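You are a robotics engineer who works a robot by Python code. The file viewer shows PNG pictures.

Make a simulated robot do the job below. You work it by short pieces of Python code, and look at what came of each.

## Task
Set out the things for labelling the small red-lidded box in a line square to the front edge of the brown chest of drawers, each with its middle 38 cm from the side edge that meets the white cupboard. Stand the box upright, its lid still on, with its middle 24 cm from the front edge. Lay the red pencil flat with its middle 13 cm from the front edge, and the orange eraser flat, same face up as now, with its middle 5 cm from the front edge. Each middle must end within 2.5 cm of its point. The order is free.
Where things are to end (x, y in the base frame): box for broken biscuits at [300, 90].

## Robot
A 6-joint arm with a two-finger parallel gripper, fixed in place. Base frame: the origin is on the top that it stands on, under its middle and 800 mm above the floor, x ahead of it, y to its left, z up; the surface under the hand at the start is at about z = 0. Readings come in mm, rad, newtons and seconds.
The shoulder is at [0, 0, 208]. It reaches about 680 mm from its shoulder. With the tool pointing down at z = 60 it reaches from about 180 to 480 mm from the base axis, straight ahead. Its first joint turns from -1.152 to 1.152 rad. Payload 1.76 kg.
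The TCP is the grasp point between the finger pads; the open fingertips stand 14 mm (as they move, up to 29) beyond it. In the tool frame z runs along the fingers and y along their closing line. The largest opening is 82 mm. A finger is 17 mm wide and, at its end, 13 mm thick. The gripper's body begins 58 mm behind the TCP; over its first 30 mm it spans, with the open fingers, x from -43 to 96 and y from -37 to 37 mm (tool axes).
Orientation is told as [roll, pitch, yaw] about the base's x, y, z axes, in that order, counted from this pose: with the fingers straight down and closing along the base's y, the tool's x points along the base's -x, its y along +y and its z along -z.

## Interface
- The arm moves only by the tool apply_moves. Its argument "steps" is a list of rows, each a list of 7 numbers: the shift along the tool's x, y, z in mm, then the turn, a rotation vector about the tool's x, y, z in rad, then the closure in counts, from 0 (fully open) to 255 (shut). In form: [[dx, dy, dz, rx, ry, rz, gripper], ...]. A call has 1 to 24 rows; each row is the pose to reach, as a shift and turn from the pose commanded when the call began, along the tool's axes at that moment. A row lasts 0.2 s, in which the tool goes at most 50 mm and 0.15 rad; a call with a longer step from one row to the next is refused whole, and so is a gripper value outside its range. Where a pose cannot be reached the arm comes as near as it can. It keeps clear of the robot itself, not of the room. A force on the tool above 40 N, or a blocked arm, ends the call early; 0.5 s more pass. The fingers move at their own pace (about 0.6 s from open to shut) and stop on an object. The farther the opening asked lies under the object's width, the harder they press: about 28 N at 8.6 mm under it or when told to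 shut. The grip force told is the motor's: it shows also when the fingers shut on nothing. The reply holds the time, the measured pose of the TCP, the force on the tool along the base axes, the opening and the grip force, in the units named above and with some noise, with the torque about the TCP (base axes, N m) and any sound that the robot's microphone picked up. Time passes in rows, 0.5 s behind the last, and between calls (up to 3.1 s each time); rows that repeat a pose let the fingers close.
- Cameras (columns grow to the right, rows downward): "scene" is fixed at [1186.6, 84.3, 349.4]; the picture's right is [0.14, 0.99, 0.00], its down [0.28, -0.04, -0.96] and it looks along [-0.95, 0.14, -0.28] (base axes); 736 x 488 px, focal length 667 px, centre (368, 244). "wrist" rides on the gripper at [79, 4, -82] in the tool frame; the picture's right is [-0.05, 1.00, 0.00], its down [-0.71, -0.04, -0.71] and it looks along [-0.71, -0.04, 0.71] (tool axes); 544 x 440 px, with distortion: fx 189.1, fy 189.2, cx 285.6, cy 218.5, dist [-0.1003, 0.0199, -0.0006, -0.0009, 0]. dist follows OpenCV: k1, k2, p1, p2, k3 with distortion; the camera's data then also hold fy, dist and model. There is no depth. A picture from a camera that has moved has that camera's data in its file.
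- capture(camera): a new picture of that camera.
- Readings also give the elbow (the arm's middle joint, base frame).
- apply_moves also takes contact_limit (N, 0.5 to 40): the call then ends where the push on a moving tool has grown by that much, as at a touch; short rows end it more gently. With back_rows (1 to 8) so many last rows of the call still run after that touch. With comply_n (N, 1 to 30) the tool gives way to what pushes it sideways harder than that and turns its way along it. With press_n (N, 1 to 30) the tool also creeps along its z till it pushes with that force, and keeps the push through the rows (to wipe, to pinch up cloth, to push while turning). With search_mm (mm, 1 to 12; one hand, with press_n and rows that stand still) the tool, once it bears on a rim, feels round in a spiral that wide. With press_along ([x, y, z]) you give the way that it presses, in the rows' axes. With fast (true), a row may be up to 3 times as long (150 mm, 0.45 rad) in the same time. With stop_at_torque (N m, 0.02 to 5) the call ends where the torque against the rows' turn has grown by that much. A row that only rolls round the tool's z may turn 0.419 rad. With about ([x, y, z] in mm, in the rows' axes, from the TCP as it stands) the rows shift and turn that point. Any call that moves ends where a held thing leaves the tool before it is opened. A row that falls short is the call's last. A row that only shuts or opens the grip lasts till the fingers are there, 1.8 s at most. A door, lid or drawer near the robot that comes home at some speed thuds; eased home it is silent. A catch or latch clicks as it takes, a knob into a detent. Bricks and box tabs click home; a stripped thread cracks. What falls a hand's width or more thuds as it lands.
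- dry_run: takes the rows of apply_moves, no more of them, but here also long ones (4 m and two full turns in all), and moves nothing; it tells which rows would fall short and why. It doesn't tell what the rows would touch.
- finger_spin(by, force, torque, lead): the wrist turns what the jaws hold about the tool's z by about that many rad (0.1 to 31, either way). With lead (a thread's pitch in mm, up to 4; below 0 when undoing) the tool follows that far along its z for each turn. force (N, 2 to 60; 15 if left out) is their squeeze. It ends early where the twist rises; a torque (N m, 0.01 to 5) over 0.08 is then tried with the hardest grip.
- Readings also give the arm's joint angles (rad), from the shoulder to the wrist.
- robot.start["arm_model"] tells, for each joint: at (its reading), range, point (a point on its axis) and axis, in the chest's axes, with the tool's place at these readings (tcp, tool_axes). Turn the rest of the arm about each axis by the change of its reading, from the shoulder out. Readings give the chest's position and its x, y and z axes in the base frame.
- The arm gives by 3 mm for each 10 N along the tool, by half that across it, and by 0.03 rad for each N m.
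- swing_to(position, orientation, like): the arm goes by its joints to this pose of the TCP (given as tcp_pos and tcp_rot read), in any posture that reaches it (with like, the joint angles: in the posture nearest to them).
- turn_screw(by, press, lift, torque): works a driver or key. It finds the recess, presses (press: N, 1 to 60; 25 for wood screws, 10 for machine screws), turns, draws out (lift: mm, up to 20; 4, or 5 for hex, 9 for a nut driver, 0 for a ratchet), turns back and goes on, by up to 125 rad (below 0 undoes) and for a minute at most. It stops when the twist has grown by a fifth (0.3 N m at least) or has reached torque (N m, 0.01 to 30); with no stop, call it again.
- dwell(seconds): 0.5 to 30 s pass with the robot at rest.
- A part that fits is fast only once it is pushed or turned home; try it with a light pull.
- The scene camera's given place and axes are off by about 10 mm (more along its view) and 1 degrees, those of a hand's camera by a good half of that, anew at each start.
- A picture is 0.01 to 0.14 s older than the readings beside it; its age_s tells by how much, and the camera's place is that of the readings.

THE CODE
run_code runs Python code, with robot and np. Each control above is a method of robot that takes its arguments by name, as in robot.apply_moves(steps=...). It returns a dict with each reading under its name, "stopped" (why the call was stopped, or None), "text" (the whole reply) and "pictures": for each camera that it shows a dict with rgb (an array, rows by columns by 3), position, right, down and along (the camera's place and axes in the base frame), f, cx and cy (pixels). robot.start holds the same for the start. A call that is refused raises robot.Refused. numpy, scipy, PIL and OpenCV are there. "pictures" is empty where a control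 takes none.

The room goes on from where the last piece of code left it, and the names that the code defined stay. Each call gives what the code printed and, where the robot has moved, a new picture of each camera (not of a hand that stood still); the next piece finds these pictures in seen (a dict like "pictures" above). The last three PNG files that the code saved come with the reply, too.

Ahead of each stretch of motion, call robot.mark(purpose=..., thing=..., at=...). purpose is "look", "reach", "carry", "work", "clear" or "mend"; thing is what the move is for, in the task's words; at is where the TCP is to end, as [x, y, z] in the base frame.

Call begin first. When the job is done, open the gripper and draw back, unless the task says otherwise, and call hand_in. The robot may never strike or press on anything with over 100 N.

Request:
begin()

```text
The code runs in /workdir/runs/start0.
clock: 0.0
tcp_pos: [280.9, 174.3, 255.0]
tcp_rot: [0.0, -0.001, 0.0]
wrist_force: [-0.1, -0.1, -0.8]
moment: [0.02, -0.03, -0.01]
width: 81.4
grasp_force: 0.1
joint angles: [-0.56, 0.251, 0.0, 1.321, 0.019, 1.567, 0.539]
elbow: [68.5, 40.5, 424.0]
chest position: [-0.3, 0.0, 208.5]
chest axes: [[1.0, 0.0, 0.0], [0.0, 1.0, 0.0], [0.0, 0.0, 1.0]]
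at 0 s; pictures: scene, wrist
```

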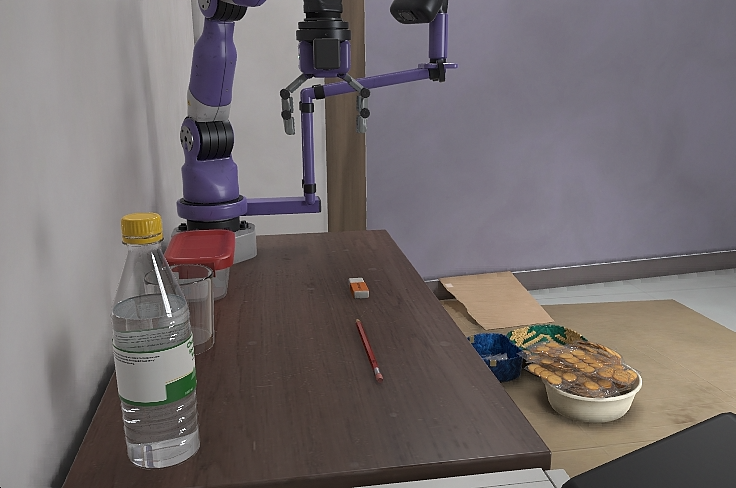

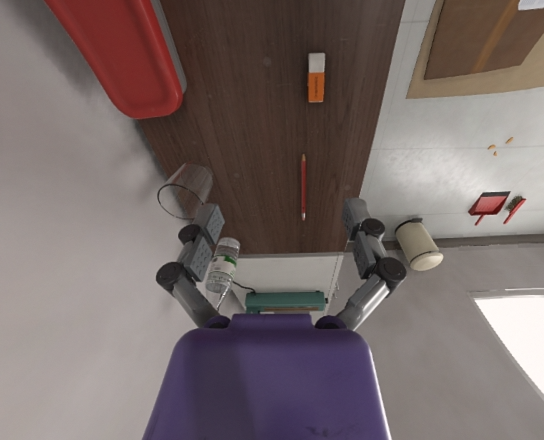

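```python
import cv2, pprint
from PIL import Image
s=robot.start
for k,v in s.items():
    if k!='pictures': print(k, v)
for c,p in s['pictures'].items():
    print(c,{k:v for k,v in p.items() if k!='rgb'})
    Image.fromarray(p['rgb']).resize((p['rgb'].shape[1]*2,p['rgb'].shape[0]*2),Image.LANCZOS).save(c+'0.png')
```

```text
stopped None
text clock: 0.0
tcp_pos: [280.9, 174.3, 255.0]
tcp_rot: [0.0, -0.001, 0.0]
wrist_force: [-0.1, -0.1, -0.8]
moment: [0.02, -0.03, -0.01]
width: 81.4
grasp_force: 0.1
joint angles: [-0.56, 0.251, 0.0, 1.321, 0.019, 1.567, 0.539]
elbow: [68.5, 40.5, 424.0]
chest position: [-0.3, 0.0, 208.5]
chest axes: [[1.0, 0.0, 0.0], [0.0, 1.0, 0.0], [0.0, 0.0, 1.0]]
clock 0.0
tcp_pos [280.9, 174.3, 255.0]
tcp_rot [0.0, -0.001, 0.0]
wrist_force [-0.1, -0.1, -0.8]
moment [0.02, -0.03, -0.01]
width 81.4
grasp_force 0.1
joint angles [-0.56, 0.251, 0.0, 1.321, 0.019, 1.567, 0.539]
elbow [68.5, 40.5, 424.0]
chest position [-0.3, 0.0, 208.5]
chest axes [[1.0, 0.0, 0.0], [0.0, 1.0, 0.0], [0.0, 0.0, 1.0]]
arm_model {'at': [-0.55955, 0.25168, 0.0, 1.32209, 0.0199, 1.56765, 0.53966], 'range': [[-1.11701, 1.11701], [-1.46608, 2.05949], [0.0, 0.0], [0.03491, 2.56563], [-1.46608, 1.46608], [-2.00713, 2.00713], [-3.00197, 3.00197]], 'point': [[0.0, 0.0, -108.0], [0.0, 0.0, 0.0], [14.6, 9.1, 67.0], [69.0, 43.2, 217.0], [236.8, 148.3, 241.2], [281.1, 174.8, 241.0], [281.1, 174.8, 180.0]], 'axis': [[0.0, 0.0, -1.0], [-0.5308, 0.8475, 0.0], [0.0, 0.0, 0.0], [-0.5308, 0.8475, 0.0], [-0.0025, -0.0016, -1.0], [-0.5137, 0.858, -0.0001], [0.0001, 0.0, -1.0]], 'slides': [False, False, False, False, False, False, False], 'tcp': [281.1, 174.8, 46.6], 'tool_axes': [[-1.0, 0.0002, -0.0001], [0.0002, 1.0, 0.0], [0.0001, 0.0, -1.0]]}
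scene {'position': array([1186.6,   84.3,  349.4]), 'right': array([0.1434, 0.9897, 0.    ]), 'down': array([ 0.2753, -0.0399, -0.9605]), 'along': array([-0.9506,  0.1377, -0.2781]), 'f': 666.7, 'cx': 368.0, 'cy': 244.0, 'age_s': 0.114}
wrist {'position': array([202.9, 179.1, 336.3]), 'right': array([0.0535, 0.9986, 0.0013]), 'down': array([ 0.7056, -0.0388,  0.7075]), 'along': array([ 0.7066, -0.0369, -0.7067]), 'f': 189.1, 'cx': 285.6, 'cy': 218.5, 'fy': 189.2, 'dist': array([-0.1003,  0.0199, -0.0006, -0.0009,  0.    ]), 'model': 'radial', 'age_s': 0.134}
at 0 s; pictures: scene0.png, wrist0.png
```

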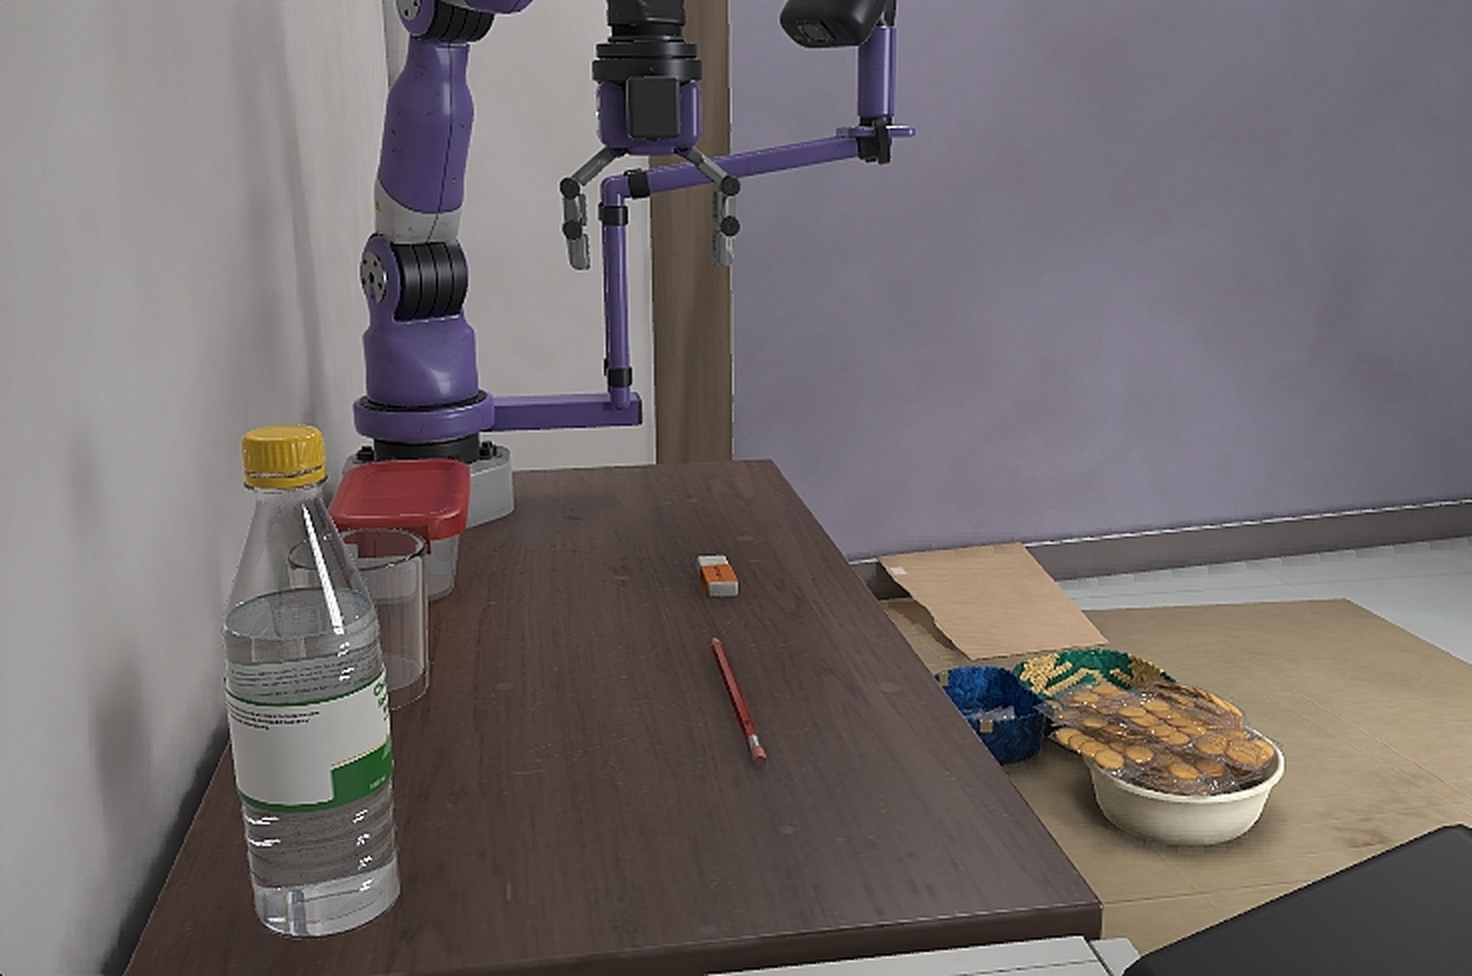

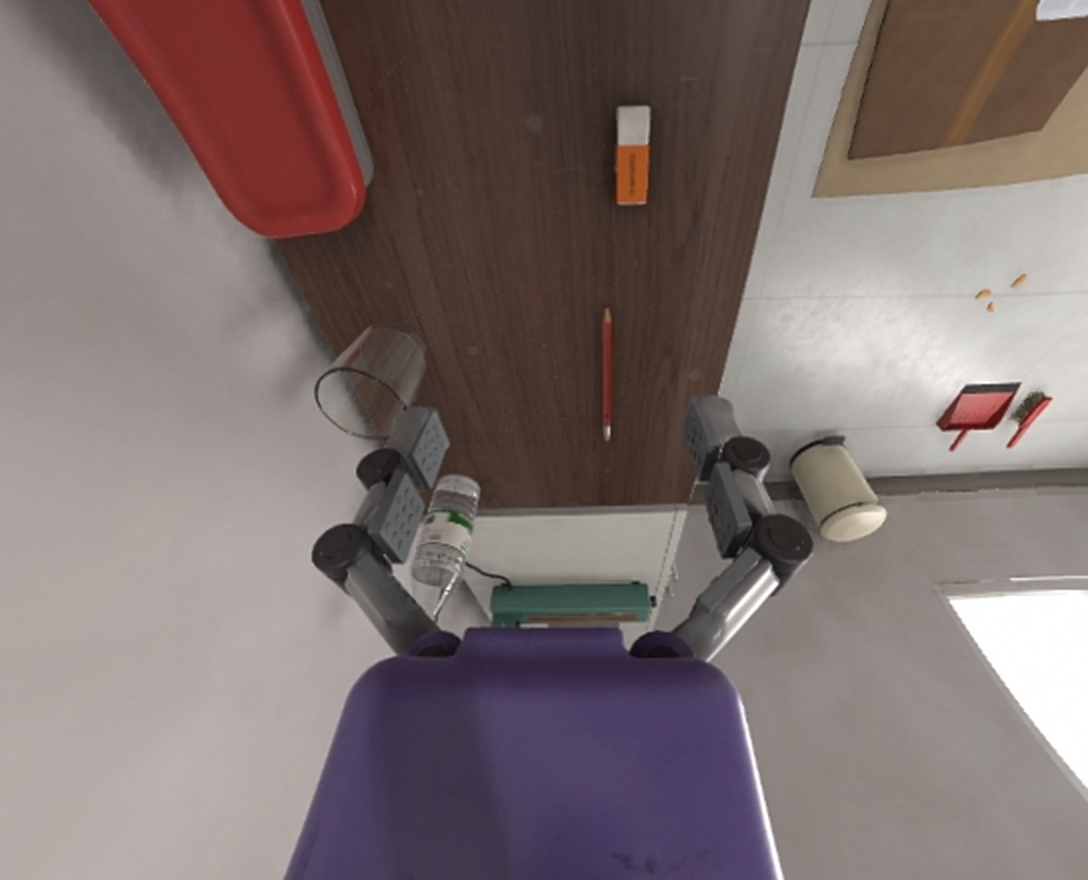

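```python
def ray(p,u,v):
    if 'dist' in p:
        K=np.array([[p['f'],0,p['cx']],[0,p['fy'],p['cy']],[0,0,1.]])
        x,y=cv2.undistortPointsIter(np.array([[[u,v]]],float),K,np.array(p['dist']),None,None,(3,100,1e-9))[0,0]
    else:
        x=(u-p['cx'])/p['f'];y=(v-p['cy'])/p['f']
    d=x*p['right']+y*p['down']+p['along']
    return d/np.linalg.norm(d)
def onz(p,u,v,z=0):
    d=ray(p,u,v);return p['position']+d*(z-p['position'][2])/d[2]
def proj(p,X):
    X=np.atleast_2d(np.array(X,float))-p['position']
    c=np.stack([X@p['right'],X@p['down'],X@p['along']],1)
    K=np.array([[p['f'],0,p['cx']],[0,p.get('fy',p['f']),p['cy']],[0,0,1.]])
    return cv2.projectPoints(c,np.zeros(3),np.zeros(3),K,np.array(p.get('dist',np.zeros(5)),float))[0][:,0]
def tri(obs):
    A=np.zeros((3,3));b=np.zeros(3)
    for p,u,v in obs:
        d=ray(p,u,v);M=np.eye(3)-np.outer(d,d);A+=M;b+=M@p['position']
    X=np.linalg.solve(A,b)
    return X,[np.linalg.norm(np.cross(X-p['position'],ray(p,u,v))).round(1) for p,u,v in obs]
def crop(p,x0,y0,x1,y1,k,name,gain=1.0):
    im=p['rgb'][y0:y1,x0:x1]
    im=np.clip(im*float(gain),0,255).astype(np.uint8)
    im=cv2.resize(im,None,fx=k,fy=k,interpolation=cv2.INTER_CUBIC)
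    for x in range((x0//10+1)*10,x1,10):
        X=int((x-x0+.5)*k);cv2.line(im,(X,0),(X,8),(255,255,0),1)
        if x%20==0: cv2.putText(im,str(x),(X-12,22),0,.4,(255,255,0),1)
    for y in range((y0//10+1)*10,y1,10):
        Y=int((y-y0+.5)*k);cv2.line(im,(0,Y),(8,Y),(255,255,0),1)
        if y%20==0: cv2.putText(im,str(y),(10,Y+4),0,.4,(255,255,0),1)
    Image.fromarray(im).save(name)
np.set_printoptions(precision=1,suppress=True)
S=s['pictures']['scene'];W=s['pictures']['wrist']
print('scene')
for n,(u,v) in dict(c_far=(386,230),c_near=(550,452),side=(250,474),back=(63,487),back2=(112,372),farside=(256,235),ptip=(357.5,319),pend=(380.5,381),er0=(355,284),er1=(362,298)).items():
    print(n,onz(S,u,v))
print('wrist')
for n,(u,v) in dict(f0=(404,0),f1=(381,110),f2=(360,195),cn=(345,251),s1=(240,253),back=(140,123),back2=(167,180),ptip=(303.5,153),pend=(303,220),er0=(316.5,53),er1=(316,102)).items():
    print(n,onz(W,u,v))
crop(S,130,190,290,370,6,'a.png',1.3)
crop(W,30,0,230,150,6,'b.png',1.3)
crop(S,320,260,420,400,7,'c.png',1.3)
```

```text
scene
c_far [-103.7  308.2    0. ]
c_near [687.3 323.4   0. ]
side [681.5  54.9   0. ]
back [677.2 -99.    0. ]
back2 [ 466.8 -104.6    0. ]
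farside [-102.8   47.4    0. ]
ptip [352.4 190.7   0. ]
pend [531.6 193.1   0. ]
er0 [211.6 205.    0. ]
er1 [274.  207.6   0. ]
wrist
f0 [165.  329.1   0. ]
f1 [293.5 333.6   0. ]
f2 [473.  334.7   0. ]
cn [691.2 337.4   0. ]
s1 [683.   11.8   0. ]
back [287.8 -81.6   0. ]
back2 [407.6 -88.2   0. ]
ptip [366.5 204.7   0. ]
pend [547.  205.4   0. ]
er0 [215.  222.4   0. ]
er1 [279.2 224.2   0. ]
at 0 s; pictures: a.png, b.png, c.png
```

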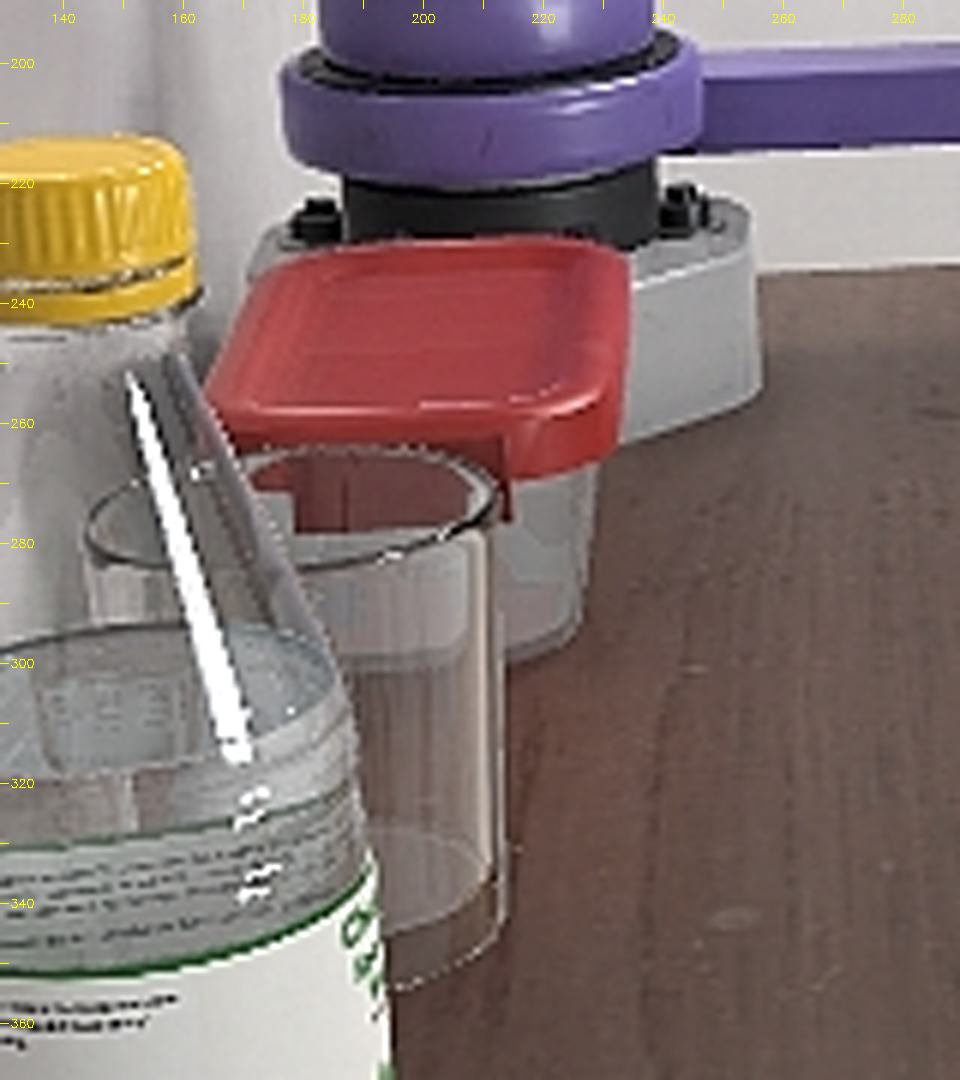

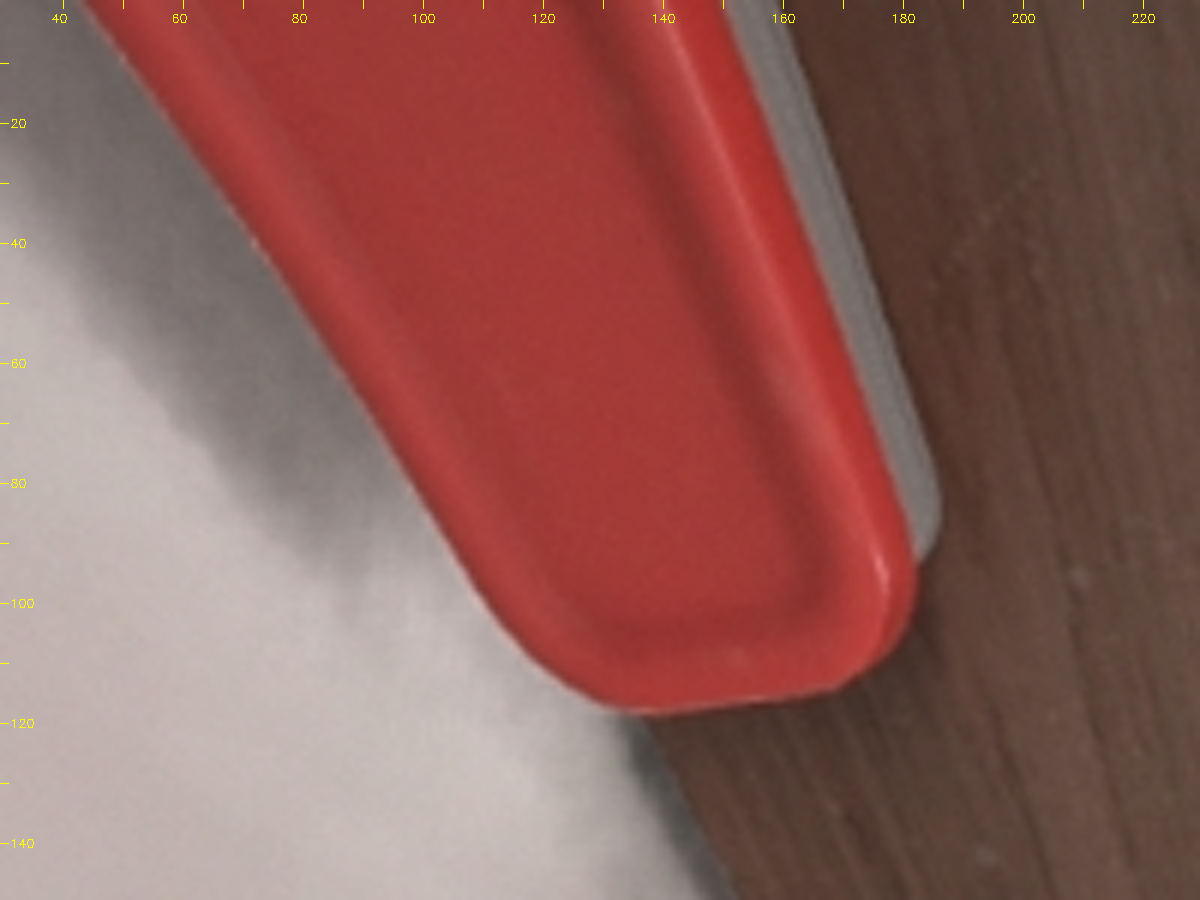

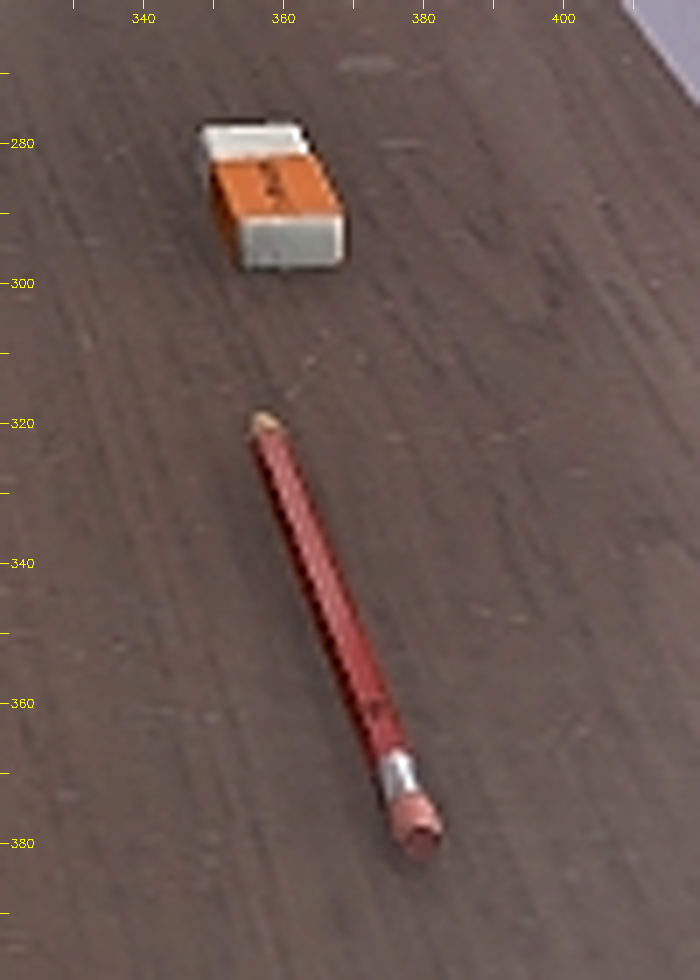

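```python
for z in (50,60,70):
    print(z,'scene',[onz(S,u,v,z) for u,v in [(163.5,255),(233,253),(234.5,236),(175,235),(200,257.5),(205,229.5)]])
    print(z,'wrist',[onz(W,u,v,z) for u,v in [(44,0),(108,97),(145,0),(178,90),(150,116)]])
print([onz(S,u,v,0) for u,v in [(226,293),(200,301.5),(214,344),(190,354.5)]])
print(proj(S,[[280.9,174.3-47,241],[280.9,174.3+47,241],[0,0,0],[0,0,208]]))
print(proj(W,[[280.9,174.3-40.7,241],[280.9,174.3+40.7,241]]))
crop(S,260,20,400,150,7,'a.png',1.3)
crop(W,140,140,420,340,4,'b.png',1.3)
crop(W,280,30,350,230,5,'c.png',1.3)
```

```text
50 scene [array([178.2, -85.3,  50. ]), array([182.7,  19.2,  50. ]), array([83. , 16.9, 50. ]), array([ 62.1, -83.1,  50. ]), array([199.3, -28.9,  50. ]), array([ 32.3, -36.1,  50. ])]
50 wrist [array([154.9, -69.1,  50. ]), array([236.7, -70. ,  50. ]), array([156.3,  34. ,  50. ]), array([239.7,  34.1,  50. ]), array([267.4, -21.8,  50. ])]
60 scene [array([211.9, -79.7,  60. ]), array([216.3,  21.4,  60. ]), array([119.8,  19.2,  60. ]), array([ 99.6, -77.5,  60. ]), array([232.3, -25.1,  60. ]), array([ 70.8, -32. ,  60. ])]
60 wrist [array([156.5, -60.4,  60. ]), array([235.5, -61.3,  60. ]), array([157.9,  39.1,  60. ]), array([238.4,  39.2,  60. ]), array([265.1, -14.8,  60. ])]
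70 scene [array([245.6, -74. ,  70. ]), array([249.8,  23.6,  70. ]), array([156.7,  21.4,  70. ]), array([137.2, -71.9,  70. ]), array([265.3, -21.3,  70. ]), array([109.4, -28. ,  70. ])]
70 wrist [array([158.2, -51.8,  70. ]), array([234.3, -52.6,  70. ]), array([159.5,  44.2,  70. ]), array([237.1,  44.3,  70. ]), array([262.9,  -7.8,  70. ])]
[array([223.7,   8.1,   0. ]), array([254.4, -27.2,   0. ]), array([406.6,   4.1,  -0. ]), array([432.9, -22.1,   0. ])]
[[303.1 134.8]
 [372.2 133.6]
 [228.7 250.8]
 [221.7 135.8]]
[[223.2 202.5]
 [347.1 197.2]]
at 0 s; pictures: a.png, b.png, c.png
```

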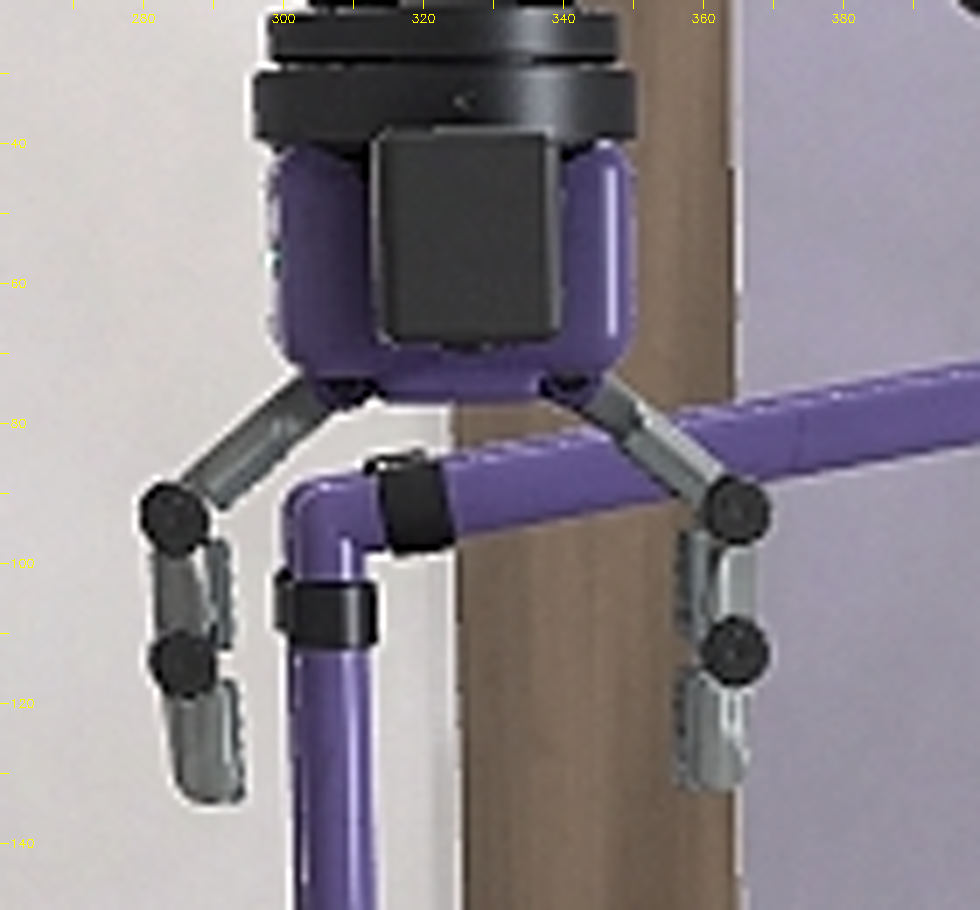

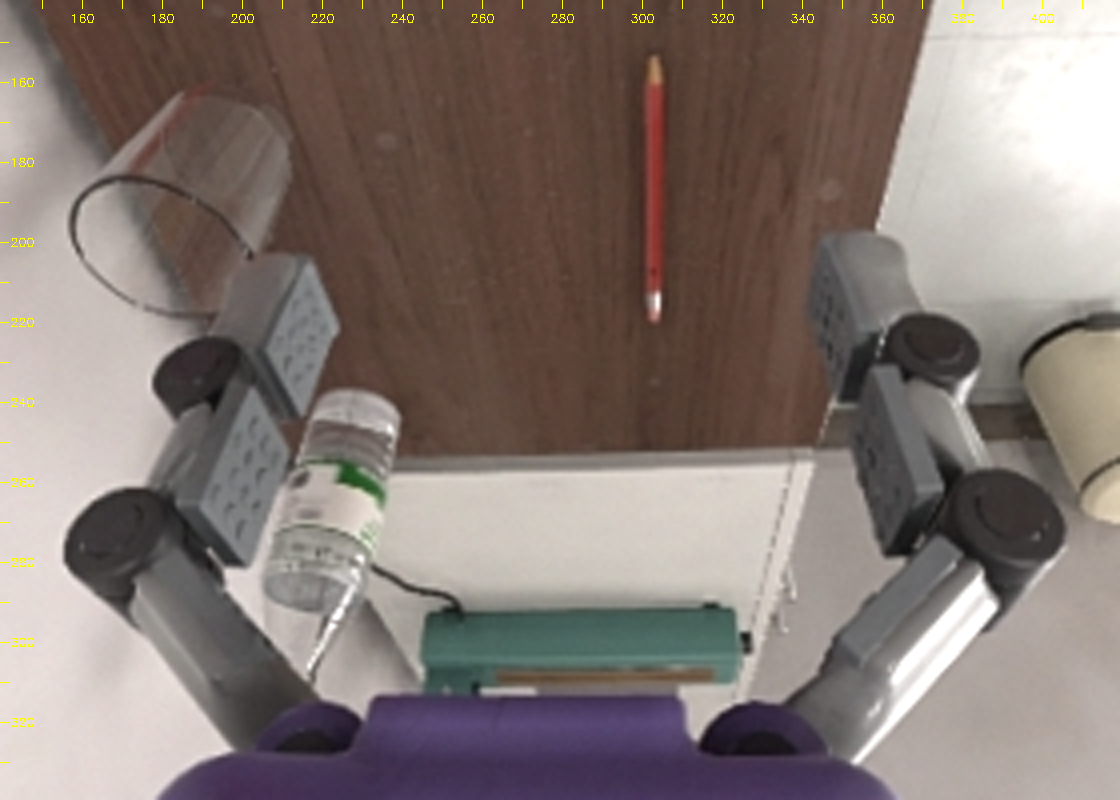

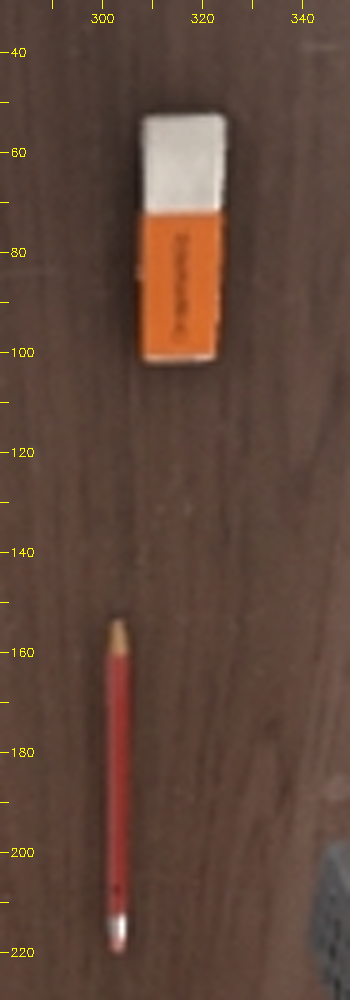

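```python
from scipy.spatial.transform import Rotation as Rot
from scipy.optimize import least_squares
def adj(p,d):
    q=dict(p);R=Rot.from_rotvec(d[3:6]).as_matrix()
    q['position']=p['position']+d[:3]
    for k in('right','down','along'):q[k]=R@p[k]
    return q
common=[((348.5,277.7),(308.2,52.8)),((362.3,277.4),(324.5,52.6)),((353.8,290.6),(308,101.7)),((368.5,290.3),(322.6,101.4)),((356.7,318.5),(303.2,153)),((379.8,379),(303,219.6))]
def res(x):
    S2=adj(S,x[:6]);W2=adj(W,x[6:12]);fy,sx,he=x[12:15];P=x[15:].reshape(-1,2)
    r=[x[:3]/10,x[3:6]/.0175,x[6:9]/5,x[9:12]/.01,[(fy-330)/5,(sx-680)/5,(he-12)/2]]
    for i,(a,b) in enumerate(common):
        X=[*P[i],he if i<4 else 3.7]
        r+= [(proj(S2,X)[0]-a)/.7,(proj(W2,X)[0]-b)/.7]
    r+=[(proj(S2,[*P[2],0])[0]-(354,297.8))/.7]
    r+=[(proj(S2,[280.9,174.3,241])[0]-(325.3,133))/.7]
    r+=[[(proj(S2,[0,0,75])[0][0]-211.8)/1]]
    r+=[[(onz(S2,386,230)[1]-fy)/3,(onz(S2,550,452)[1]-fy)/2,(onz(S2,550,452)[0]-sx)/2,(onz(S2,250,474)[0]-sx)/3]]
    r+=[[(onz(W2,u,v)[1]-fy)/2 for u,v in[(404,0),(381,110),(359,195),(344,251)]],[(onz(W2,u,v)[0]-sx)/5 for u,v in[(343,251),(240,253.7)]]]
    return np.concatenate(r)
x0=np.r_[np.zeros(12),330,680,12,np.array([onz(W,*b,8)[:2] for a,b in common]).ravel()]
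o=least_squares(res,x0,x_scale=np.r_[[10]*3,[.01]*3,[10]*3,[.01]*3,[5]*15]);x=o.x
print(o.cost,x[:3],np.degrees(x[3:6]),x[6:9],np.degrees(x[9:12]),x[12:15]);print(x[15:].reshape(-1,2))
dS=x[:6].copy();dW=x[6:12].copy();S2=adj(S,dS);W2=adj(W,dW)
print('eraser',x[15:23].reshape(-1,2).mean(0),'pencil',x[23:].reshape(-1,2).mean(0))
for z in (64,68,72):
    print(z,'scene',[onz(S2,u,v,z)[:2] for u,v in [(163.5,255),(233,253),(234.5,236),(175,235),(200,257.5),(205,229.5)]])
    print(z,'wrist',[onz(W2,u,v,z)[:2] for u,v in [(44,0),(108,97),(145,0),(178,90),(150,116.5)]])
R0=np.diag([-1.,1,-1])
def Rof(rpy): return Rot.from_euler('xyz',rpy).as_matrix()@R0
cmd=dict(p=np.array([281.0,174.5,255.0]),R=Rof([0,0,0]),g=0)
def rows_of(poses):
    return [[*map(float,cmd['R'].T@(np.array(p)-cmd['p'])),*map(float,Rot.from_matrix(cmd['R'].T@R).as_rotvec()),int(round(g))] for p,R,g in poses]
print(robot.dry_run(steps=rows_of([(p,R0,100) for p in [(245,220,80),(245,220,31),(300,280,31),(452,203,70),(452,203,30),(300,200,30),(260,150,130),(190,-7,120),(190,-7,92),(300,90,92)]]))['text'])
```

```text
6.929695032150848 [-6.2  3.1 -7.6] [ 0.8  0.2 -0.8] [-2.8  5.6 -1.4] [ 0.   0.1 -0.3] [335.9 683.9  11.1]
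[[210.7 215.5]
 [211.3 237.3]
 [272.  215.8]
 [272.6 237.6]
 [360.2 207.8]
 [534.7 208.1]]
eraser [241.7 226.5] pencil [447.5 207.9]
64 scene [array([235.6, -53.6]), array([236.5,  43.7]), array([141.5,  42.8]), array([125.4, -50.3]), array([253.8,  -1.5]), array([95.2, -6.2])]
64 wrist [array([152.7, -49.8]), array([230.1, -51. ]), array([154.6,  47.7]), array([233.5,  47.4]), array([260.,  -6.])]
68 scene [array([249.2, -51.6]), array([250.1,  44.3]), array([156.5,  43.4]), array([140.6, -48.3]), array([267.2,  -0.2]), array([110.8,  -4.8])]
68 wrist [array([153.4, -46.4]), array([229.6, -47.5]), array([155.3,  49.8]), array([233. ,  49.5]), array([259.1,  -3.1])]
72 scene [array([262.8, -49.6]), array([263.7,  45. ]), array([171.4,  44. ]), array([155.8, -46.3]), array([280.5,   1.1]), array([126.5,  -3.5])]
72 wrist [array([154.1, -42.9]), array([229.2, -44. ]), array([155.9,  51.8]), array([232.5,  51.5]), array([258.2,  -0.3])]
would fall short: row 4, 5, 6, 7, 8, 9, 10 (row 4: the arm is stretched; short by 27.0 mm and 0.0 rad; another posture of the arm reaches the last pose)
at 0 s; pictures: scene, wrist
```

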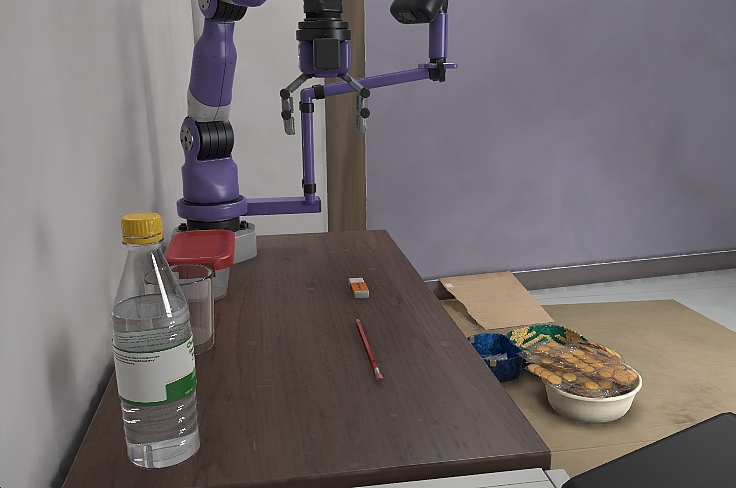

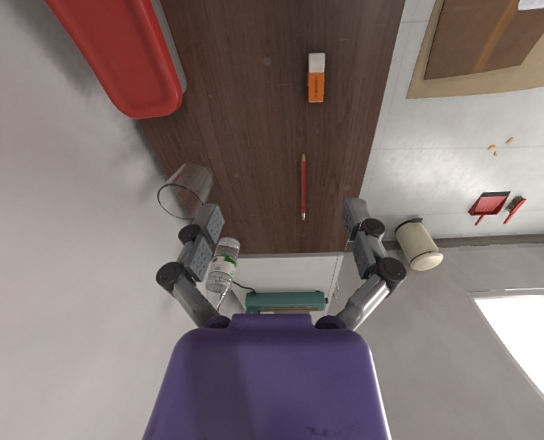

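```python
for pit in(-.15,-.22,-.3):
    print(pit,robot.dry_run(steps=rows_of([((300,280,80),R0,100),((445,206,75),Rof([0,pit,0]),100),((441,206,30),Rof([0,pit,0]),100),((293,200,30),Rof([0,pit,0]),100)]))['text'])
print(robot.dry_run(steps=rows_of([(p,R0,100) for p in [(300,200,30),(260,150,130),(186,-3,120),(186,-3,90),(300,90,90)]]))['text'])
def path(wps,g=None,R=None,v=38,nmin=3):
    # smooth path through way points, eased at both ends
    from scipy.interpolate import PchipInterpolator
    P=np.array([cmd['p']]+[np.array(w,float) for w in wps])
    d=np.r_[0,np.cumsum(np.linalg.norm(np.diff(P,axis=0),axis=1)+1e-6)]
    f=PchipInterpolator(d/d[-1],P)
    R=cmd['R'] if R is None else R;g=cmd['g'] if g is None else g
    rv=Rot.from_matrix(cmd['R'].T@R).as_rotvec()
    n=int(max(nmin,np.ceil(1.5*d[-1]/v),np.ceil(1.5*np.linalg.norm(rv)/.13)))
    out=[]
    for i in range(1,n+1):
        t=i/n;u=t*t*(3-2*t)
        out.append((f(u),cmd['R']@Rot.from_rotvec(rv*u).as_matrix(),g))
    return out
def run(poses,**k):
    global last
    last=robot.apply_moves(steps=rows_of(poses),**k)
    p,R,g=poses[-1]
    cmd.update(p=np.array(p,float),R=R,g=g)
    if last['stopped'] or 'press_n' in k: cmd['p']=np.array(last['tcp_pos'],float)
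    print(last['text']);return last
robot.mark(purpose='reach',thing='orange eraser',at=[242,224,31])
run(path([(242,224,75)],g=105))
```

```text
-0.15 every row is in reach
-0.22 every row is in reach
-0.3 every row is in reach
every row is in reach
clock: 2.0
tcp_pos: [242.6, 223.1, 73.1]
tcp_rot: [-0.001, -0.001, 0.0]
wrist_force: [0.1, 0.0, -0.7]
moment: [0.02, 0.03, 0.0]
width: 47.4
grasp_force: 0.0
joint angles: [-0.745, 0.442, 0.0, 1.812, 0.002, 0.89, 0.744]
elbow: [89.7, 84.3, 407.1]
joints allow a turn about the tool's z of: [2.269, -3.665]
chest position: [-0.3, 0.0, 208.5]
chest axes: [[1.0, 0.0, 0.0], [0.0, 1.0, 0.0], [0.0, 0.0, 1.0]]
at 2 s; pictures: scene, wrist
```

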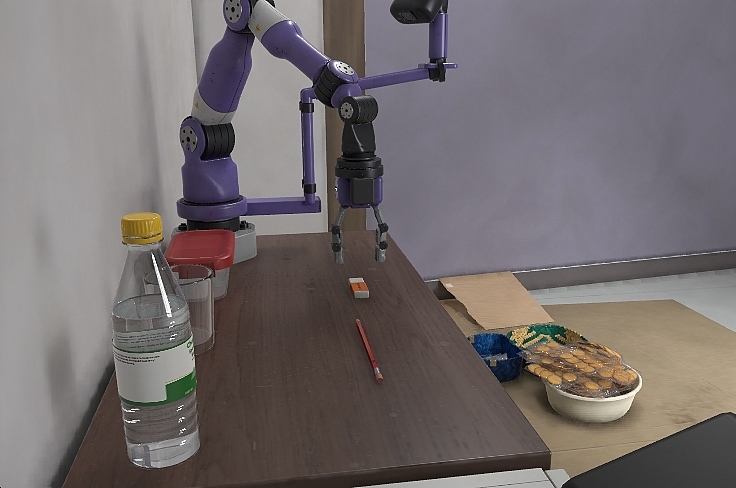

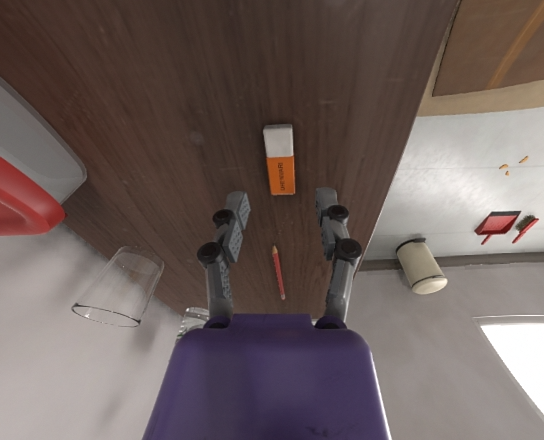

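```python
def snap():
    a=robot.capture(camera='wrist');b=robot.capture(camera='scene')
    print({k:b.get(k) for k in('clock','tcp_pos','tcp_rot','wrist_force','width')})
    return a['pictures']['wrist'],b['pictures']['scene'],b
Wb,Sb,rb=snap()
print(Wb['position'])
crop(Wb,210,110,360,310,5,'a.png',1.3)
crop(Sb,315,215,405,310,10,'b.png',1.3)
```

```text
{'clock': None, 'tcp_pos': None, 'tcp_rot': None, 'wrist_force': None, 'width': None}
[165.2 228.5 154.6]
at 2 s; pictures: a.png, b.png
```

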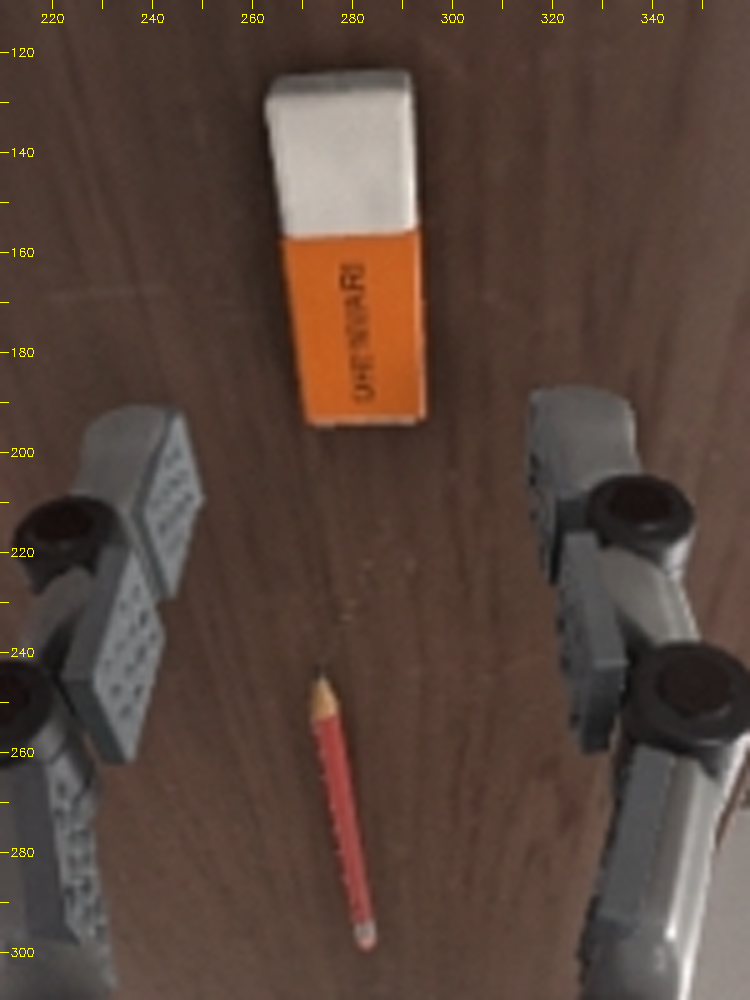

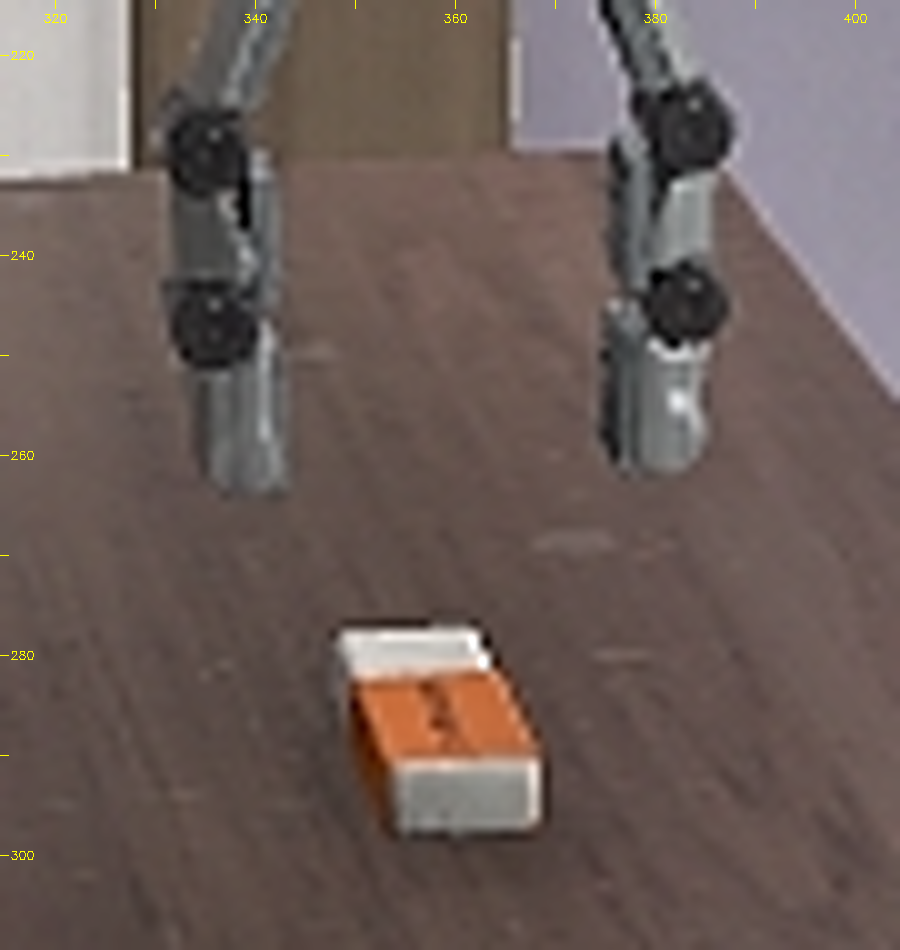

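```python
def camR(p): return np.stack([p['right'],p['down'],p['along']],1)
def adjW(p,d):
    Q=camR(p)@camR(W).T
    return adj(p,np.r_[Q@d[:3],Q@d[3:6]])
obsb=[(262.7,128.7),(291.7,127.5),(271,194.3),(294.7,193.6),(273.7,245),(282.8,298.5)]
def res2(x):
    r=[res(x[:-1])];ext=x[-1];he=x[14];P=x[15:-1].reshape(-1,2)
    S2=adj(S,x[:6]);W2=adj(W,x[6:12]);W3=adjW(Wb,x[6:12])
    for i,b in enumerate(obsb): r+=[(proj(W3,[*P[i],he if i<4 else 3.7])[0]-b)/.7]
    T=np.array([242.9,223.4,73.2])
    r+=[(proj(S2,T+[6,0,-ext])[0]-(359.7,263))/.7]
    r+=[(proj(W3,[T+[a,b,-ext+1.5] for a in(-8,8) for b in(-23.7,23.7)]).mean(0)-np.mean([(245.5,191.5),(250.5,209),(316,188),(315.5,205)],0))/[1,2]]
    T=np.array([280.9,174.3,255])
    r+=[(proj(W2,[T+[a,b,-12.5] for a in(-8,8) for b in(-40.7,40.7)]).mean(0)-(281.3,209.5))/[1,2]]
    return np.concatenate(r)
o=least_squares(res2,np.r_[x[:27],26],x_scale=np.r_[[10]*3,[.01]*3,[10]*3,[.01]*3,[5]*16]);x=o.x
print(o.cost,x[:3],np.degrees(x[3:6]),x[6:9],np.degrees(x[9:12]),x[12:15],x[-1]);print(x[15:-1].reshape(-1,2));print(o.fun)
dS=x[:6].copy();dW=x[6:12].copy();S2=adj(S,dS);W2=adj(W,dW)
print('eraser',x[15:23].reshape(-1,2).mean(0),'pencil',x[23:27].reshape(-1,2).mean(0))
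```

```text
12.67838023447262 [-13.2   5.6  -9.7] [ 0.1  0.4 -0.7] [-6.2  4.2 -0.1] [-0.4  0.3 -0.3] [331.8 680.2  11. ] 26.011811380615555
[[206.5 211.8]
 [207.  233.3]
 [267.7 211.8]
 [268.1 233.9]
 [355.8 204.4]
 [530.4 204.7]]
[-1.3  0.6 -1.   0.1  0.4 -0.7 -1.2  0.8 -0.  -0.7  0.5 -0.5  0.4  0.
 -0.5 -0.6 -0.1  0.4  0.3 -0.5 -0.5 -0.2  0.1 -0.5  0.5  0.1 -0.4  0.
 -0.1 -0.3 -0.4  0.3  0.2 -0.2 -0.4  0.1  0.4 -0.2 -0.6 -0.7  0.4  1.
 -0.3  1.7 -0.5 -0.   1.6 -1.7 -0.6  1.1 -0.1  0.1 -0.3 -0.8  0.1 -0.2
  0.3  0.   0.8  0.1  0.1  0.3 -0.2  0.3 -0.   0.  -0.4 -0.1 -1.  -0.2
  0.  -0.2]
eraser [237.3 222.7] pencil [443.1 204.5]
at 2 s; pictures: none, as the robot has not moved
```

```python
robot.mark(purpose='reach',thing='orange eraser',at=[238,223,32])
ps=path([(237.5,223.2,33.3)],nmin=4)
run(ps+[(ps[-1][0],R0,203)])
```

```text
clock: 3.8
tcp_pos: [238.2, 224.6, 31.5]
tcp_rot: [0.0, -0.001, 0.0]
wrist_force: [0.6, -0.2, -0.4]
moment: [-0.03, -0.03, -0.01]
width: 22.0
grasp_force: 13.1
joint angles: [-0.754, 0.536, 0.0, 1.855, 0.0, 0.75, 0.754]
elbow: [100.0, 96.1, 388.9]
joints allow a turn about the tool's z of: [2.094, -3.665]
chest position: [-0.3, 0.0, 208.5]
chest axes: [[1.0, 0.0, 0.0], [0.0, 1.0, 0.0], [0.0, 0.0, 1.0]]
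at 4 s; pictures: scene, wrist
```

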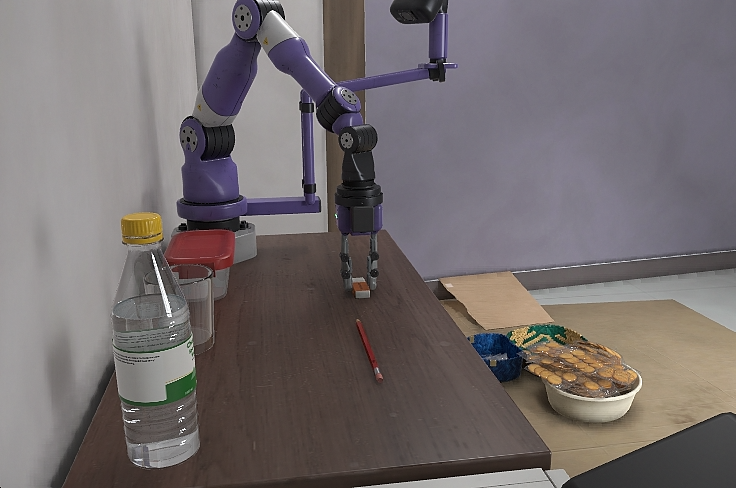

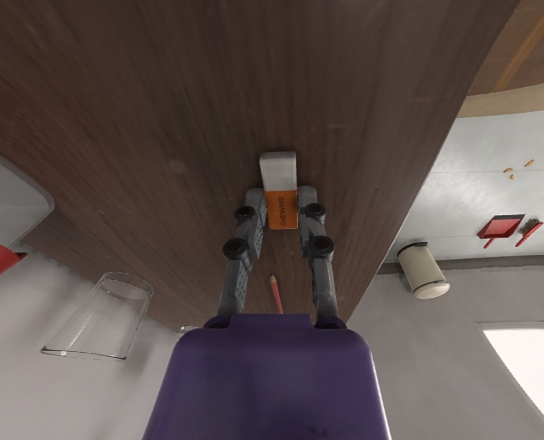

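```python
Wc=seen['wrist']
robot.mark(purpose='carry',thing='orange eraser',at=[300,280,32])
run(path([(240,225,52),(269,252,66),(298,278,52),(300,280,33.5)],v=28))
```

```text
clock: 5.5
tcp_pos: [300.7, 279.3, 39.8]
tcp_rot: [0.0, -0.001, 0.0]
wrist_force: [-3.5, -1.3, 15.8]
moment: [-0.18, 0.14, -0.03]
width: 16.8
grasp_force: 1.0
joint angles: [-0.75, 0.829, 0.0, 1.302, 0.002, 1.011, 0.749]
elbow: [134.4, 124.1, 344.5]
joints allow a turn about the tool's z of: [2.269, -3.665]
chest position: [-0.3, 0.0, 208.5]
chest axes: [[1.0, 0.0, 0.0001], [0.0, 1.0, 0.0001], [-0.0001, -0.0001, 1.0]]
at 6 s; pictures: scene, wrist
```

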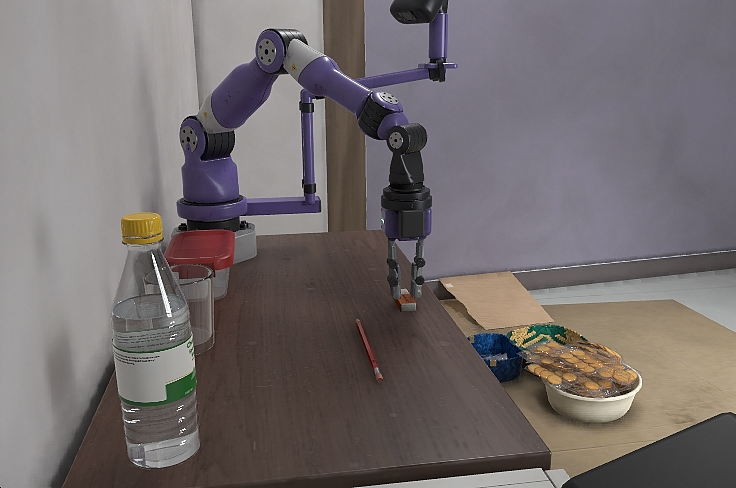

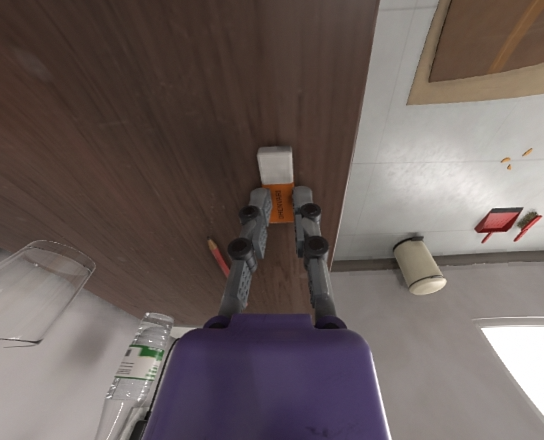

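```python
Wd=seen['wrist'];Sd=seen['scene']
crop(Sd,365,245,455,325,10,'a.png',1.3)
crop(Wc,220,130,350,270,6,'b.png',1.3)
robot.mark(purpose='clear',thing='orange eraser',at=[300,280,72])
run(path([(300,280,73)],nmin=3))
crop(last['pictures']['wrist'],200,100,360,280,5,'c.png',1.3)
```

```text
clock: 6.1
tcp_pos: [300.0, 279.9, 44.7]
tcp_rot: [-0.001, -0.001, 0.0]
wrist_force: [-0.4, 0.1, -0.3]
moment: [-0.02, 0.01, -0.02]
width: 16.5
grasp_force: 0.1
joint angles: [-0.75, 0.817, 0.0, 1.302, 0.002, 1.025, 0.75]
elbow: [135.6, 126.8, 349.6]
joints allow a turn about the tool's z of: [2.269, -3.665]
chest position: [-0.3, 0.0, 208.5]
chest axes: [[1.0, 0.0, 0.0], [0.0, 1.0, 0.0], [0.0, 0.0, 1.0]]
stopped in row 2: the held thing left the tool; the commanded pose is now the measured one
Traceback (most recent call last):
  File "code10", line 7, in <module>
    crop(last['pictures']['wrist'],200,100,360,280,5,'c.png',1.3)
         ~~~~~~~~~~~~~~~~^^^^^^^^^
KeyError: 'wrist'
at 6 s; pictures: scene, wrist, a.png, b.png
```

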